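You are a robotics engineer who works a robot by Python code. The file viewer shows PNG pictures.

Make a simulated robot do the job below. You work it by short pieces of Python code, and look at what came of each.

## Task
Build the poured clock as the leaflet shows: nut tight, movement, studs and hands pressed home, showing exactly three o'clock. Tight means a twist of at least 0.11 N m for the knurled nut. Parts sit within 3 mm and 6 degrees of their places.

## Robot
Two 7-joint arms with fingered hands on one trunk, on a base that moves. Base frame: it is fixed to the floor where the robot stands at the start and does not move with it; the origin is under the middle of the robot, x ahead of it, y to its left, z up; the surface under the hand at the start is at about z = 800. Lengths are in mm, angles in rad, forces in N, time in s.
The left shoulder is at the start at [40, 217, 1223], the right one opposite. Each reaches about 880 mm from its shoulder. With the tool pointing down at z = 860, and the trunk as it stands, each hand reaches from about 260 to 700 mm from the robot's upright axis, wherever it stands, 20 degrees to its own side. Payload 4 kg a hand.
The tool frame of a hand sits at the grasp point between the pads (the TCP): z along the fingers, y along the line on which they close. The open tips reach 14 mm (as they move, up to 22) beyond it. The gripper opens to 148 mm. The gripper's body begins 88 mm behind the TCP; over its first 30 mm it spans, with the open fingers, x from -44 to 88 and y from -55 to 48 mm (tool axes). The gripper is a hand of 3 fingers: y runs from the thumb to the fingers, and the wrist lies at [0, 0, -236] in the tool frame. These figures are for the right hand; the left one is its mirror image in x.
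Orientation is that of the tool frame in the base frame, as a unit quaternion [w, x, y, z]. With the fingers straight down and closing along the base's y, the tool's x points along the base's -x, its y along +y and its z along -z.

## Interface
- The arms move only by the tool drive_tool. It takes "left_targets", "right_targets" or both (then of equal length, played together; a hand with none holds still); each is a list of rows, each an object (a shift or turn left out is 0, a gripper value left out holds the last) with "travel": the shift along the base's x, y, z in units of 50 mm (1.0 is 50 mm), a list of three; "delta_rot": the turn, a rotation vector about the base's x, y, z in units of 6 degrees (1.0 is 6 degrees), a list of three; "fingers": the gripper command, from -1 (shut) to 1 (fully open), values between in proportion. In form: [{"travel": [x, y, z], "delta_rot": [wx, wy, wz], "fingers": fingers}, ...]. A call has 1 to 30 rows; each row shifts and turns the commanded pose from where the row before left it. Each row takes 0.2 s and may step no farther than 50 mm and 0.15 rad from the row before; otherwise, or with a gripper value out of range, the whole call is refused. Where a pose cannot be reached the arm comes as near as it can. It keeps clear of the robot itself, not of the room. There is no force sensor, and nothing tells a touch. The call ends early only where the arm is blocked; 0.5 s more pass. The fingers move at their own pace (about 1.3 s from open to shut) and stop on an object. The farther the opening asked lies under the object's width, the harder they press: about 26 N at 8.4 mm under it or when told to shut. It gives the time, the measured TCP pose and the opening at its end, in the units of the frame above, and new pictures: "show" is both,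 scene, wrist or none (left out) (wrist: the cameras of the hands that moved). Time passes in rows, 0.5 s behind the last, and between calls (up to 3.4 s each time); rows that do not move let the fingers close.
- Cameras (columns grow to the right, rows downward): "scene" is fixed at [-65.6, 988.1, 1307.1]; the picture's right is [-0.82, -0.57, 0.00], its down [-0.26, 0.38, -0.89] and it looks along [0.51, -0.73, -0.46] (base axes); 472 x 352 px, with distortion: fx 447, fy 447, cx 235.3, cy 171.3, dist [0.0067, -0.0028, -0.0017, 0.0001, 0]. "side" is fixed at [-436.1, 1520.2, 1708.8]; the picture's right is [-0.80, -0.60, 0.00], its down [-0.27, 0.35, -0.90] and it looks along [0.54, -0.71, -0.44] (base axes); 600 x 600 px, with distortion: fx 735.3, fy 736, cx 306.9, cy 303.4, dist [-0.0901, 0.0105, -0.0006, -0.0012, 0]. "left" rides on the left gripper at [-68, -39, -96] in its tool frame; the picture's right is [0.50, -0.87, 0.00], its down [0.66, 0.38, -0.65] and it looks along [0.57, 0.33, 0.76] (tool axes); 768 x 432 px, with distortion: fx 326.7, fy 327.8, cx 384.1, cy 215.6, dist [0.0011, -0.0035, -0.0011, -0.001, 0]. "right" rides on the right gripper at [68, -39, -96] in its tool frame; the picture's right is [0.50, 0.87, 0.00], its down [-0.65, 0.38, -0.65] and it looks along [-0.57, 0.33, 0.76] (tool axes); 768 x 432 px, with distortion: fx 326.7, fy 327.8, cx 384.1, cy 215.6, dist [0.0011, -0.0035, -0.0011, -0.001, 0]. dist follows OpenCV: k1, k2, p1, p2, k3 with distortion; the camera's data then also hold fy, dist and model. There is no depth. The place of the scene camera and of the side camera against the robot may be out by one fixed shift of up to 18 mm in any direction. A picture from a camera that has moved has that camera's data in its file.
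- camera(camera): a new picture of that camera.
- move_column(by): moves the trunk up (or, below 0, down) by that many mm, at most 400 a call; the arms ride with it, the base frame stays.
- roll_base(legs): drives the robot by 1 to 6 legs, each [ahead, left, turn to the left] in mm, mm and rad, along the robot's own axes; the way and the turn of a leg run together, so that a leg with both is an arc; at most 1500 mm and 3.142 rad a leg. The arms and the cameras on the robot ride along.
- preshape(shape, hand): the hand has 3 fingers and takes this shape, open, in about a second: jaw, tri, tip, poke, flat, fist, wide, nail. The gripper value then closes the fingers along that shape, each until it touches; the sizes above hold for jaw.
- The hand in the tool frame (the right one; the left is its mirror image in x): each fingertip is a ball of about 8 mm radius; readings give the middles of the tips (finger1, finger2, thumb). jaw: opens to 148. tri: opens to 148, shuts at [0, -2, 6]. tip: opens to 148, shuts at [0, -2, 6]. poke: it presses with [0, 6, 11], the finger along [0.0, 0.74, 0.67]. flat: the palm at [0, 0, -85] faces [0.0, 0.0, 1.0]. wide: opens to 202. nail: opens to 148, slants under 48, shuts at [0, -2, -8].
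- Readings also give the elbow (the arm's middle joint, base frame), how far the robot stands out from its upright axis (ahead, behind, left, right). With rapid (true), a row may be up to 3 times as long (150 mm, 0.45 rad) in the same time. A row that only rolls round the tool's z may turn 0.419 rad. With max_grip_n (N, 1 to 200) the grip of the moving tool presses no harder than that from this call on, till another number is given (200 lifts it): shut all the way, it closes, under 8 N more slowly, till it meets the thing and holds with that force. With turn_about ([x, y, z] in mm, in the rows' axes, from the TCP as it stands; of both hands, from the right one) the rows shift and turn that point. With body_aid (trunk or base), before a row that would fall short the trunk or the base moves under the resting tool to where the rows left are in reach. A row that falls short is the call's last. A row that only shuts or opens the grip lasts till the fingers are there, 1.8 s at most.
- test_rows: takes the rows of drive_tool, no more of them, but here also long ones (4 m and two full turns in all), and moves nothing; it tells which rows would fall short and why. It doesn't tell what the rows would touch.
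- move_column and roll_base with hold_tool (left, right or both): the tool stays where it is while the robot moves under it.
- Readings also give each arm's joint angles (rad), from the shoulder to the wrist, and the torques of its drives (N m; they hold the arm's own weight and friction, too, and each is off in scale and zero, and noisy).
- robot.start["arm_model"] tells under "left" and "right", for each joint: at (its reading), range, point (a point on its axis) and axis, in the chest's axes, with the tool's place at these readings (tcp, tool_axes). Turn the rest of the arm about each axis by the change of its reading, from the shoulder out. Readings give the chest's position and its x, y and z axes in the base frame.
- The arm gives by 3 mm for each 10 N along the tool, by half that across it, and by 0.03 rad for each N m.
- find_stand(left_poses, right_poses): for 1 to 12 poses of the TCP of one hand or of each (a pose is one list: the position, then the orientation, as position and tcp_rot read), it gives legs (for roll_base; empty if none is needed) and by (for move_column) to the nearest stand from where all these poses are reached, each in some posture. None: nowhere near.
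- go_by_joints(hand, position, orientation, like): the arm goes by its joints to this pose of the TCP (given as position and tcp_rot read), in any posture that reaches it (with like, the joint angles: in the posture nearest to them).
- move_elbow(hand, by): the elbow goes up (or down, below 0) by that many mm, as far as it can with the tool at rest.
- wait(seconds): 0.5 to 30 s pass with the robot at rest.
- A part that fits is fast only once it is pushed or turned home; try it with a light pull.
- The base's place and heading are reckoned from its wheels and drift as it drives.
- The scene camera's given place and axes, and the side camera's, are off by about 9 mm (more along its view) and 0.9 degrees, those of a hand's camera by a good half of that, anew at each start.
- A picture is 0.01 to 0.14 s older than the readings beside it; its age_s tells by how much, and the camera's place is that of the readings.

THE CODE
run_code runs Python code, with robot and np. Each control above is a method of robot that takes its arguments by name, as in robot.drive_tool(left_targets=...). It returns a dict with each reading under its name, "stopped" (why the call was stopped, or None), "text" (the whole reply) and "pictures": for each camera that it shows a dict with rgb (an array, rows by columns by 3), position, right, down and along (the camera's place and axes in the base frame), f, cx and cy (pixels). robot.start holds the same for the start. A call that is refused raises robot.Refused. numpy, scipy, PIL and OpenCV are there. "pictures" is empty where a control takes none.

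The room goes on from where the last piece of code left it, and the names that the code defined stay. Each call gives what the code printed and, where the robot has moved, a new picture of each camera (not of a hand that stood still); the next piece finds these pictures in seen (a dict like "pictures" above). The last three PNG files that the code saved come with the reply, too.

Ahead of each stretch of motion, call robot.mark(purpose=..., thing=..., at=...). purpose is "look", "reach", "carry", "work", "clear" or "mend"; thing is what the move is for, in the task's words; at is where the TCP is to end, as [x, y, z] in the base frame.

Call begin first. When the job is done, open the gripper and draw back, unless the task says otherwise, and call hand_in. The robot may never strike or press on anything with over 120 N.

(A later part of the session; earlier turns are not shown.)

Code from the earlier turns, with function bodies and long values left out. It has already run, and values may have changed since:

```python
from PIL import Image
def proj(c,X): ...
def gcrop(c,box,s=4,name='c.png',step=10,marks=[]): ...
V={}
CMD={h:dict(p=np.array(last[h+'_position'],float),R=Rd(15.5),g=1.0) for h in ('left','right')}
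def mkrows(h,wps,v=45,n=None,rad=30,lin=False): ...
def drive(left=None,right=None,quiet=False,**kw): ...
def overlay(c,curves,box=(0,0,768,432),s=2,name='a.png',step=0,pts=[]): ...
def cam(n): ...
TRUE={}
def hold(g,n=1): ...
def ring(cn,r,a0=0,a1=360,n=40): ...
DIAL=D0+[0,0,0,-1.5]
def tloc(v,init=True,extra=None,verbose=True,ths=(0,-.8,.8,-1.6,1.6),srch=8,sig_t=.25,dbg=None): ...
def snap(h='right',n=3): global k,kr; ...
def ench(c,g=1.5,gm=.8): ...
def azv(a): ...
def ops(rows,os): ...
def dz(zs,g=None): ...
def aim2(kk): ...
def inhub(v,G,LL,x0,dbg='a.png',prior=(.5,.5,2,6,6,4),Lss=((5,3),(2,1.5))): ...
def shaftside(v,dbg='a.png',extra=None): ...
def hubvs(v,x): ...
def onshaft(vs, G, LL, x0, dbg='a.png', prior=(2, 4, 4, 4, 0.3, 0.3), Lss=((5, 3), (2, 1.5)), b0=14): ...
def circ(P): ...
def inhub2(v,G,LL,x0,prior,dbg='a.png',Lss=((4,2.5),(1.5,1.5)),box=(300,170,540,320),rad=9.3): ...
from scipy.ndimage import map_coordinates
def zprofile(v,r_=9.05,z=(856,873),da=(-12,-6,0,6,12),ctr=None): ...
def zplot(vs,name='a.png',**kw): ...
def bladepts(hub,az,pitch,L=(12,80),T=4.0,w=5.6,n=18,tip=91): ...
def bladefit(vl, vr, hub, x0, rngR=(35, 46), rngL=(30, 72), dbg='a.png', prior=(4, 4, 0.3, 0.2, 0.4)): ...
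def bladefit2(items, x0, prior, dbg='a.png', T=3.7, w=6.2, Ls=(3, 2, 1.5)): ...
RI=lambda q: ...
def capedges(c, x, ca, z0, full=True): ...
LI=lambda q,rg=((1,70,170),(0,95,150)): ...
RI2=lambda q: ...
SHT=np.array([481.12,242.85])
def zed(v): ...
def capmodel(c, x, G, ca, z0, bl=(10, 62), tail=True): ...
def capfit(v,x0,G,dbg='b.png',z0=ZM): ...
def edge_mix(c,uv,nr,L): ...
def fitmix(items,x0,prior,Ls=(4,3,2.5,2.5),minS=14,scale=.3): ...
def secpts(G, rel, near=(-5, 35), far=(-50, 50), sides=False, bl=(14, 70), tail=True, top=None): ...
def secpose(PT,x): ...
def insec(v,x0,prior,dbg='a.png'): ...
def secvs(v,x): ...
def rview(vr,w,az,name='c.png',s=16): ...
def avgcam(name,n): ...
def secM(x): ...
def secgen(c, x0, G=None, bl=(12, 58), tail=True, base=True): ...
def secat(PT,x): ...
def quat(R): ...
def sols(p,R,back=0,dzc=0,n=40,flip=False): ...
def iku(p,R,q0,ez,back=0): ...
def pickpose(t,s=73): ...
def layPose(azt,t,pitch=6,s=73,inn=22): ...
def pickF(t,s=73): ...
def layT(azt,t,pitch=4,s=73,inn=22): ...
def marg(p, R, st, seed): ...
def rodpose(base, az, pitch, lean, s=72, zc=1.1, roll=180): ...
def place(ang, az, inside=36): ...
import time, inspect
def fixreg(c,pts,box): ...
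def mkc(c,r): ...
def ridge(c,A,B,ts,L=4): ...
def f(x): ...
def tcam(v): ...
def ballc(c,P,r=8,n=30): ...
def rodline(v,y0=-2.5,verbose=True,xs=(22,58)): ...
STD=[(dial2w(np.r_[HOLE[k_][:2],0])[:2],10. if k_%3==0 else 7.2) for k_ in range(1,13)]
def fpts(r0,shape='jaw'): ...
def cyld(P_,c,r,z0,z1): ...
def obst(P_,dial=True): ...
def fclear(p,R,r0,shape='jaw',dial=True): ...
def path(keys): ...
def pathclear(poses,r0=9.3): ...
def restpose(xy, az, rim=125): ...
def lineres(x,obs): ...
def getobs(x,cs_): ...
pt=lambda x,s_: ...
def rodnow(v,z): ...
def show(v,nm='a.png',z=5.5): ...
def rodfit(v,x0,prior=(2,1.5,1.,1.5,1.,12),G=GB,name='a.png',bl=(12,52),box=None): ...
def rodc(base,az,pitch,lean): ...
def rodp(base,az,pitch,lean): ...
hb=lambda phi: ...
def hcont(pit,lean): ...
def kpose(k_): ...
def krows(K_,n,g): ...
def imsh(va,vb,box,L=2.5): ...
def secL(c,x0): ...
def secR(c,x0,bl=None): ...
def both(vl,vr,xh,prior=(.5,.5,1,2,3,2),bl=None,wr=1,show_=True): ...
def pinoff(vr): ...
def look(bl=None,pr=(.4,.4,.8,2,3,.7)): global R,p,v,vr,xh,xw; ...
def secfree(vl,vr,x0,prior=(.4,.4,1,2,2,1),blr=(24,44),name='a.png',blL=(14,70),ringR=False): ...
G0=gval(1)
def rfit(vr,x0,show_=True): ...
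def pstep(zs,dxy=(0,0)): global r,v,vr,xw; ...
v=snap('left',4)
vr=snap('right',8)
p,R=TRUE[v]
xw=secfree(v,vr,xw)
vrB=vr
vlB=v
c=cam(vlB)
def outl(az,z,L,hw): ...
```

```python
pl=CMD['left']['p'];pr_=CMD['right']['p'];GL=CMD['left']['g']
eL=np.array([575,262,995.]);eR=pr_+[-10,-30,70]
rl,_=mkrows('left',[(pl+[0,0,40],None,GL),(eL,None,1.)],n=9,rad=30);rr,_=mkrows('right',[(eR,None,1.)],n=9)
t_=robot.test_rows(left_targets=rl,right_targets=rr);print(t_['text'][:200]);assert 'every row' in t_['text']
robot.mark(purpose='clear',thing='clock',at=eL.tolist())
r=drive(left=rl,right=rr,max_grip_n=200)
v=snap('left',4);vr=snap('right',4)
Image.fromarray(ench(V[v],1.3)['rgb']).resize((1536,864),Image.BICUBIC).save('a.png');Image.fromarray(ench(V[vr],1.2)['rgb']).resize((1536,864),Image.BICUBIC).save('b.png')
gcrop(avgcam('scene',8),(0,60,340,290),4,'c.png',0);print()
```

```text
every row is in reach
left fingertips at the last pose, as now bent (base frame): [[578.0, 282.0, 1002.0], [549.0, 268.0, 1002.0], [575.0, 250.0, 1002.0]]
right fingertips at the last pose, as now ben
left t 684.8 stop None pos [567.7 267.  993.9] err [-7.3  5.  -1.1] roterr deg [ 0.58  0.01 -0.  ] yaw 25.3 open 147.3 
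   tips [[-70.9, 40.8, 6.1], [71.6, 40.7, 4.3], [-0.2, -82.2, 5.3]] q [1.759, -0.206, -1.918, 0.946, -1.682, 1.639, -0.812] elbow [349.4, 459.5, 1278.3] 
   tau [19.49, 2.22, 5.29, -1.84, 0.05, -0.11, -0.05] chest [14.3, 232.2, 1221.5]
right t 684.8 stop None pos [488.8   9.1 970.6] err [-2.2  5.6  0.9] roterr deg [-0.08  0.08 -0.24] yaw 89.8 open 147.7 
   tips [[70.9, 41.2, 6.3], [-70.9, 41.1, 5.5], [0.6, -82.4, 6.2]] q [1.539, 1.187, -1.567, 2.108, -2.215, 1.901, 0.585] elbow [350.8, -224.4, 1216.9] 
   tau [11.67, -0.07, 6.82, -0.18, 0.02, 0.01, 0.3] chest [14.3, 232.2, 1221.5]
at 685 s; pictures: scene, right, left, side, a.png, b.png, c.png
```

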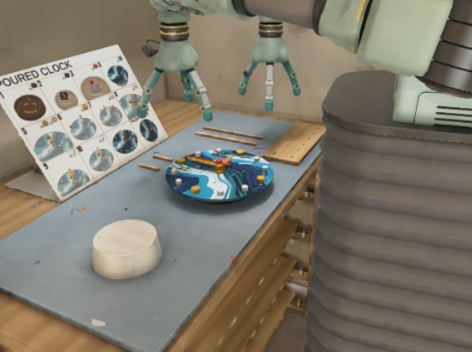

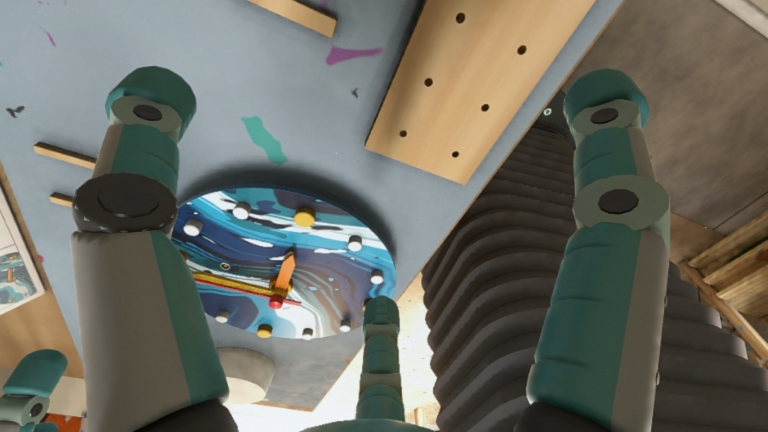

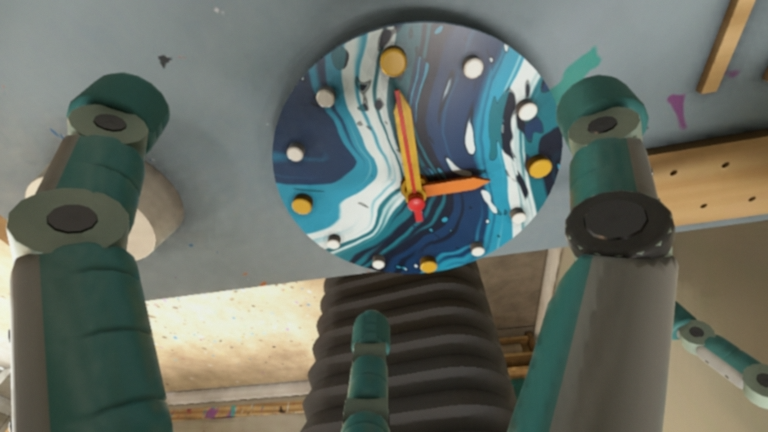

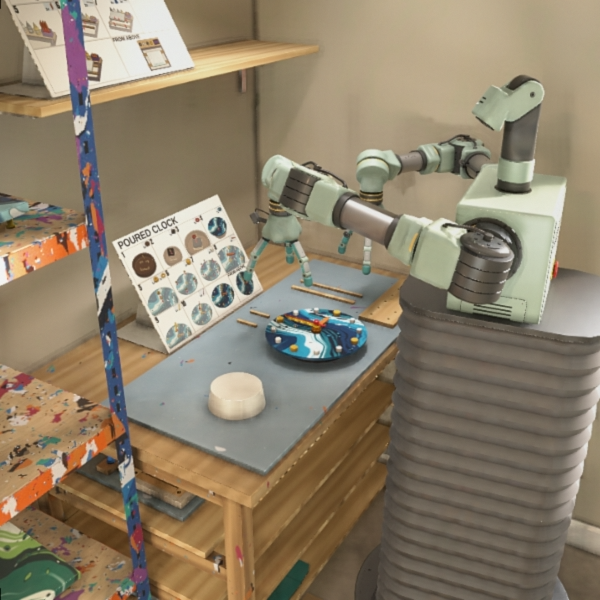

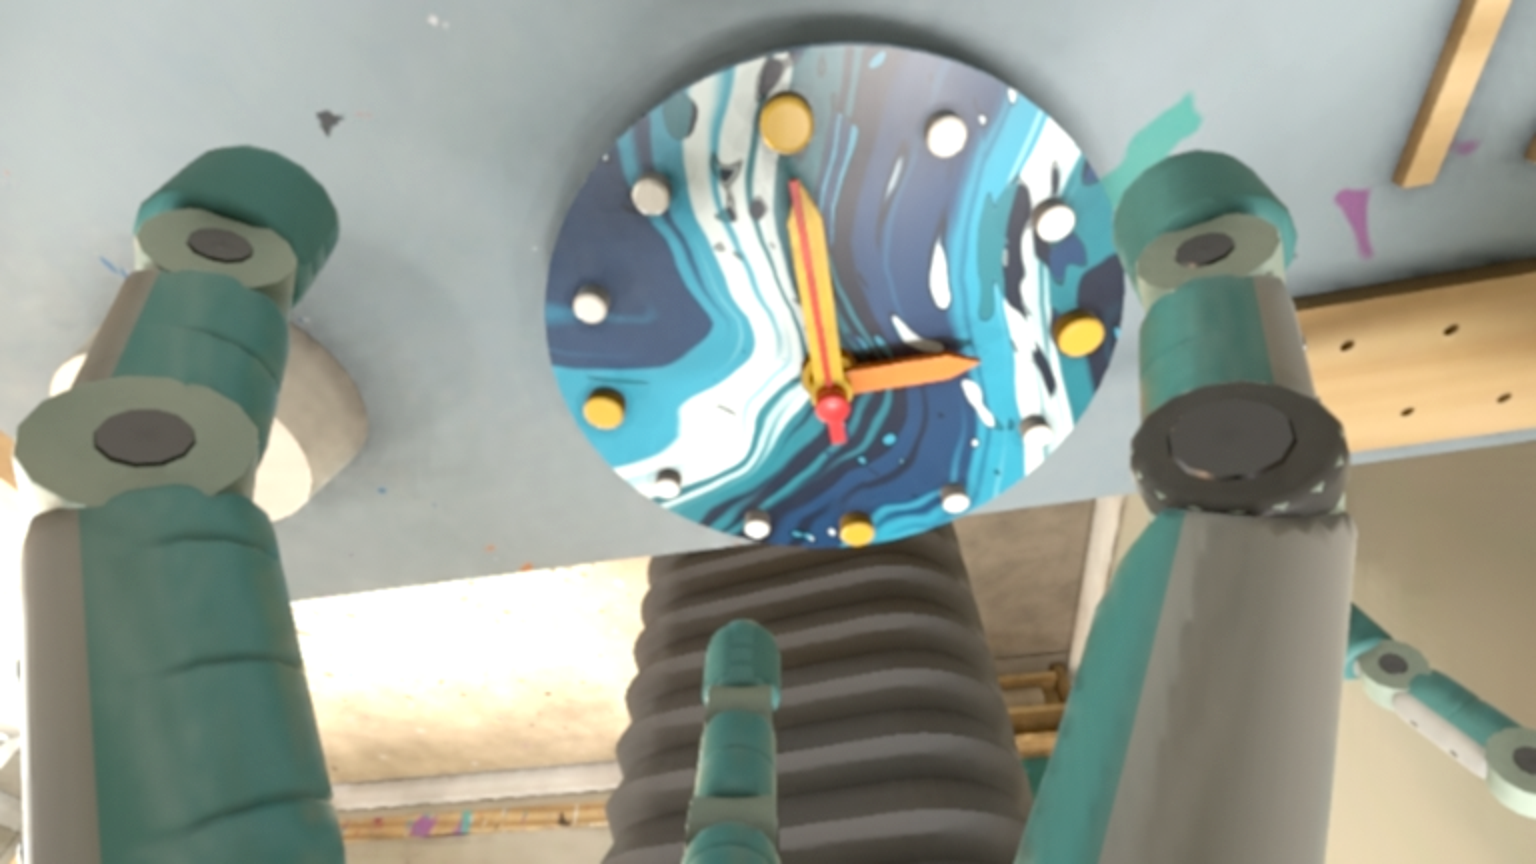

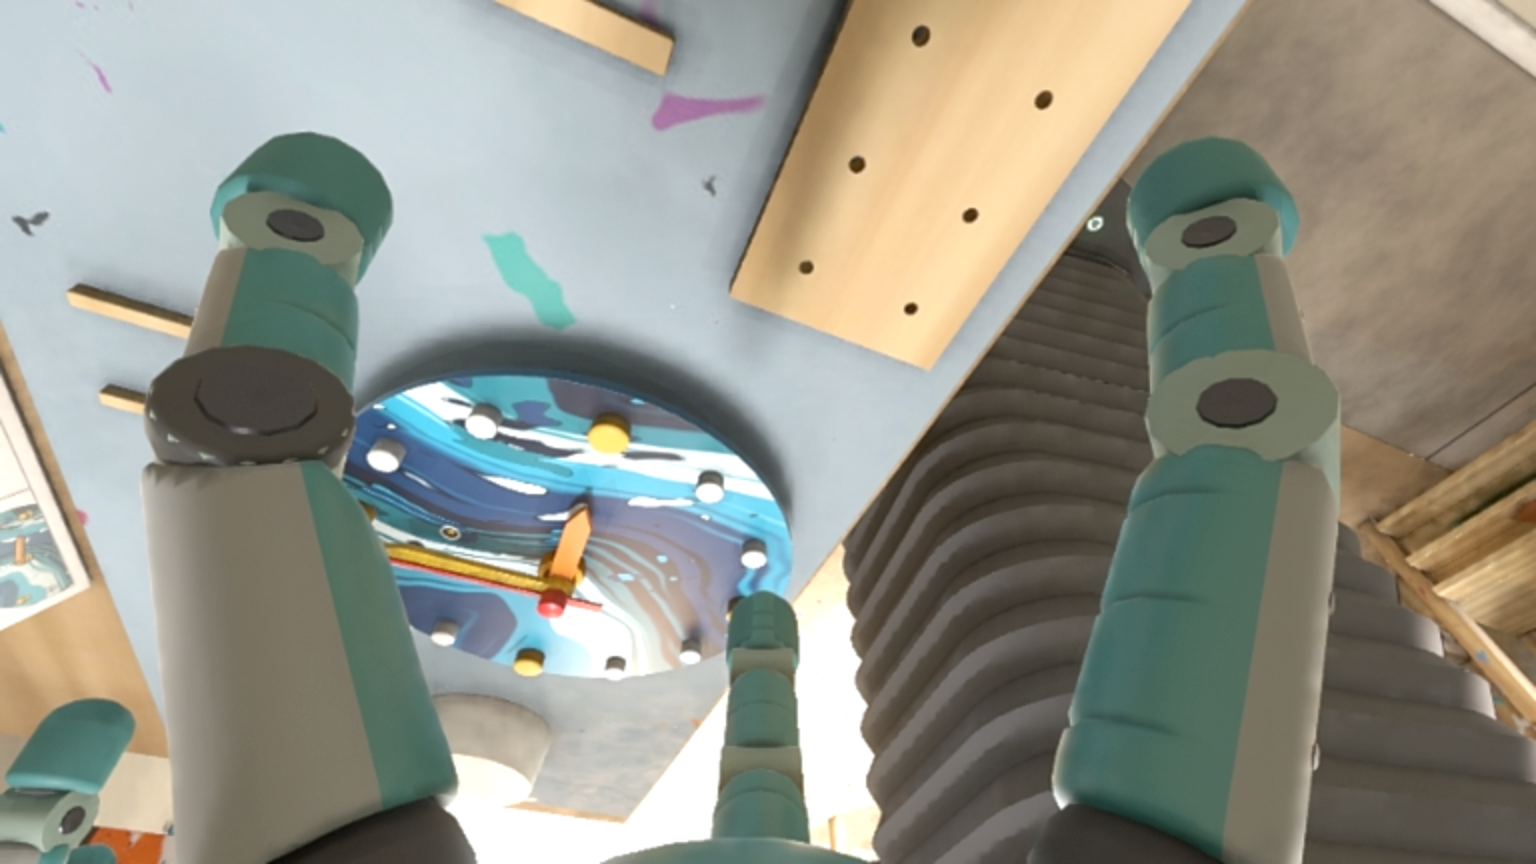

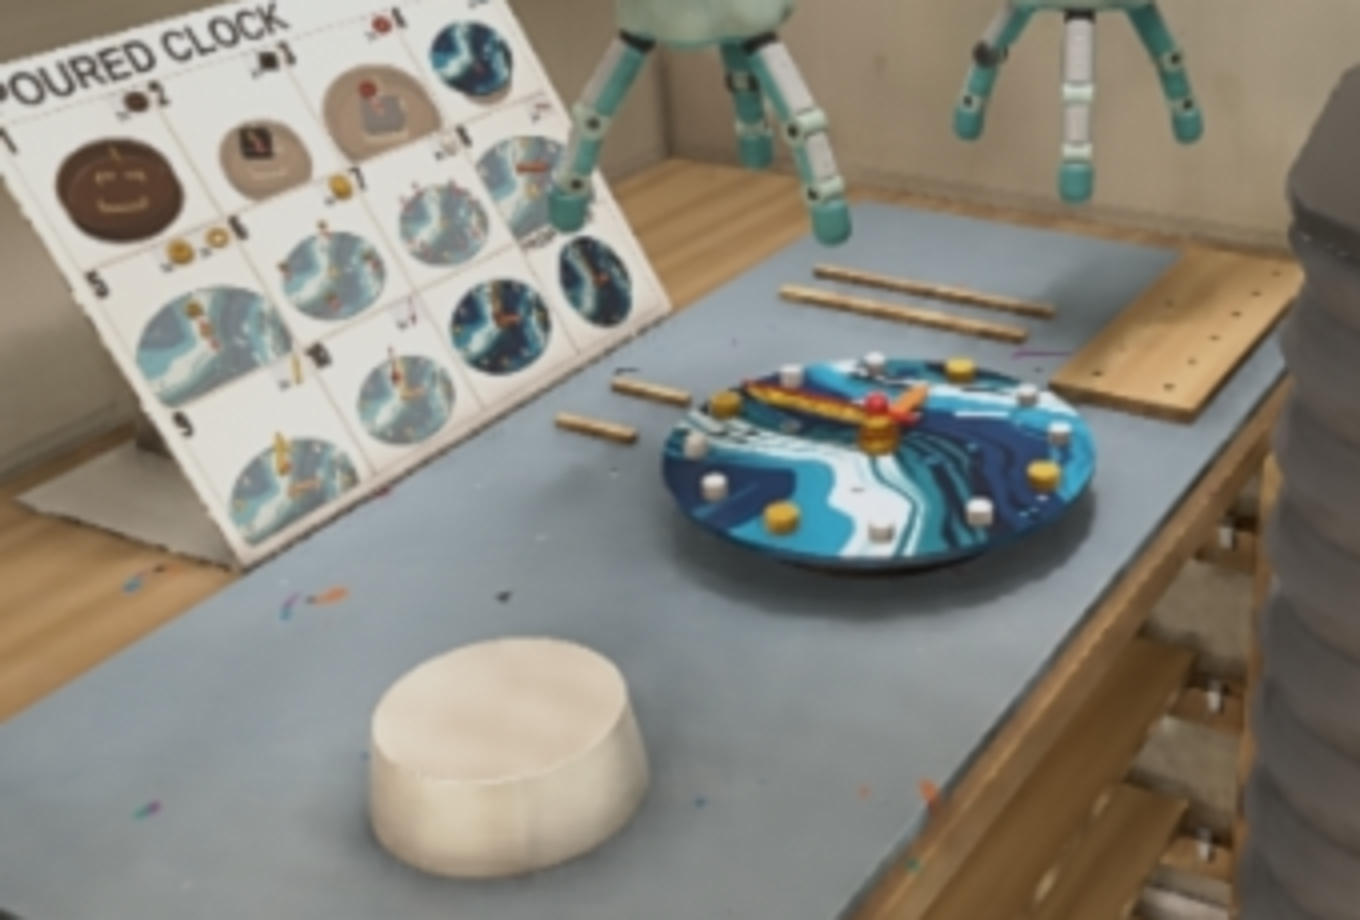

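```python
tloc(v);tloc(vr);c=cam(v);cr=cam(vr)
def mdl(c_):
    return [proj(c_,[np.r_[SHT,871.4]+s_*azv(DIAL[3]+.55) for s_ in range(-24,93,4)]),proj(c_,[np.r_[SHT,z_]+s_*azv(DIAL[3]-.9)+sg*6.2*azv(DIAL[3]+90) for sg,z_ in ((1,868.8),(-1,865.05)) for s_ in range(12,74,6)]),proj(c_,[np.r_[SHT,863.3]+s_*azv(DIAL[3]-90) for s_ in range(14,70,4)]),proj(c_,np.vstack([ring((*c0,857),r_,n=14)[0] for c0,r_ in STD]))]
Image.fromarray(np.hstack([overlay(ench(c,1.3),mdl(c),(270,20,570,285),3.2,None)[:840],overlay(ench(cr,1.2),mdl(cr),(175,240,315,345),8,None)[:840]])).save('a.png')
A=np.r_[SHT,871.4]+20*azv(DIAL[3]);B=A+65*azv(DIAL[3])
im=c['rgb'].astype(float);red=im[...,0]-im[...,1];out=[]
for s_ in (40,55,70,82):
    a=np.linspace(-3,3,61);uv=proj(c,[np.r_[SHT,872]+s_*azv(DIAL[3]+q_) for q_ in a]);pr=map_coordinates(red,uv[:,::-1].T,order=1);pr=np.maximum(pr-.75*pr.max(),0);out.append(pr@a/pr.sum())
print('second hand vs 12',np.round(out,2),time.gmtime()[3:5])
```

```text
l124 blocks 112 ncc 0.97 rms 0.26 tcp [566.96 267.32 995.35] corr [ 0.02 -0.06  0.47 -0.01  0.07 -0.46] sd [0.23 0.38 0.25] yaw 24.79 tilt [-0.19  0.5 ]
r234 blocks 135 ncc 0.94 rms 0.23 tcp [485.93  10.41 970.56] corr [-2.85  0.52  0.11 -0.04 -0.   -0.42] sd [0.65 0.56 0.85] yaw 89.35 tilt [-0.1  -0.03]
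second hand vs 12 [-0.18 -0.21 -0.14 -0.12] (14, 46)
at 685 s; pictures: none, as the robot has not moved
```

```python
A_=overlay(ench(c,1.3),mdl(c),(270,20,570,285),3.2,None)[:840];B_=overlay(ench(cr,1.2),mdl(cr),(175,240,315,345),8,None)[:840]
Image.fromarray(np.hstack([A_,B_])).save('final.png');print(A_.shape,B_.shape)
```

```text
(840, 960, 3) (840, 1120, 3)
at 685 s; pictures: none, as the robot has not moved
```

```python
Image.fromarray(A_).save('a.png');Image.fromarray(B_).save('b.png')
```

```text
at 685 s; pictures: a.png, b.png
```

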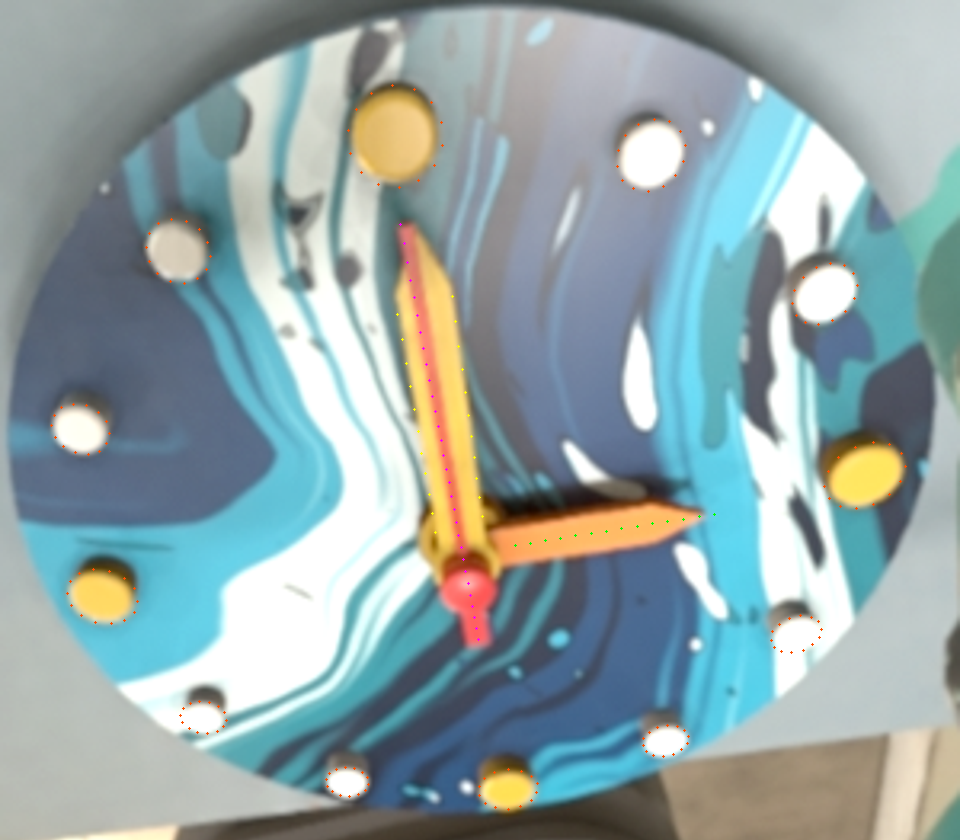

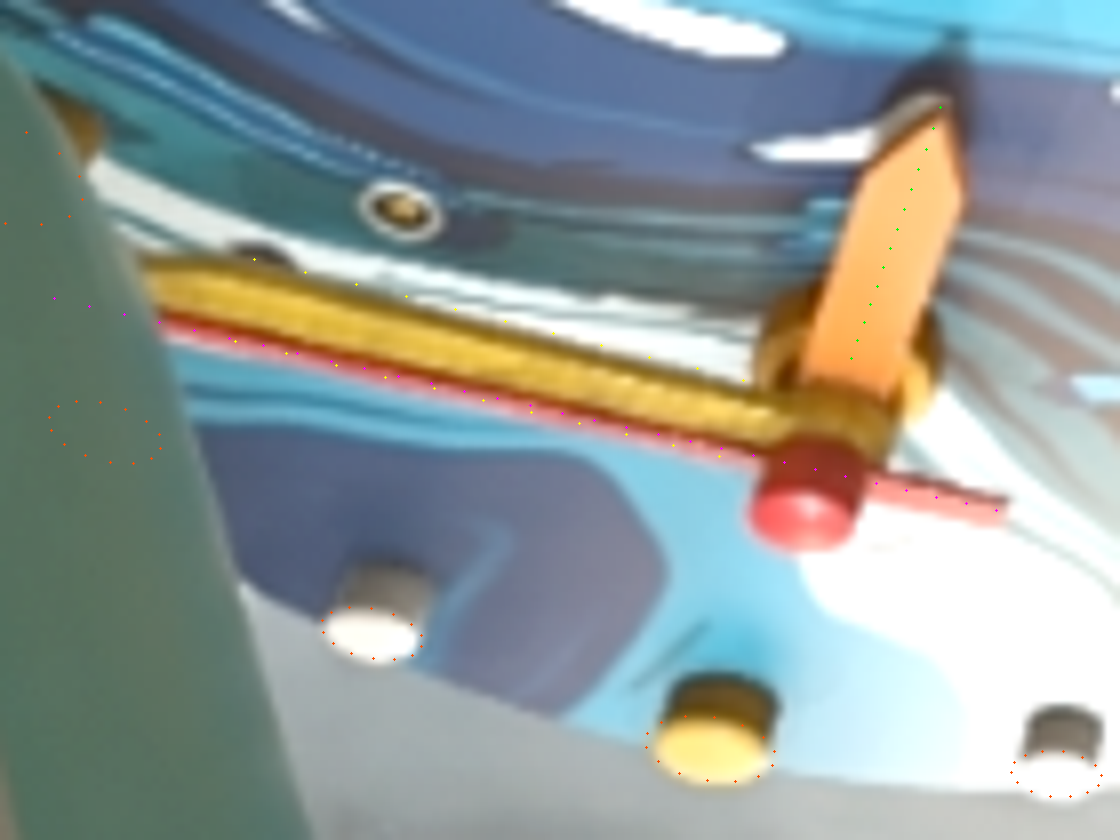

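Request:
hand_in()

```text
Handed in.
```

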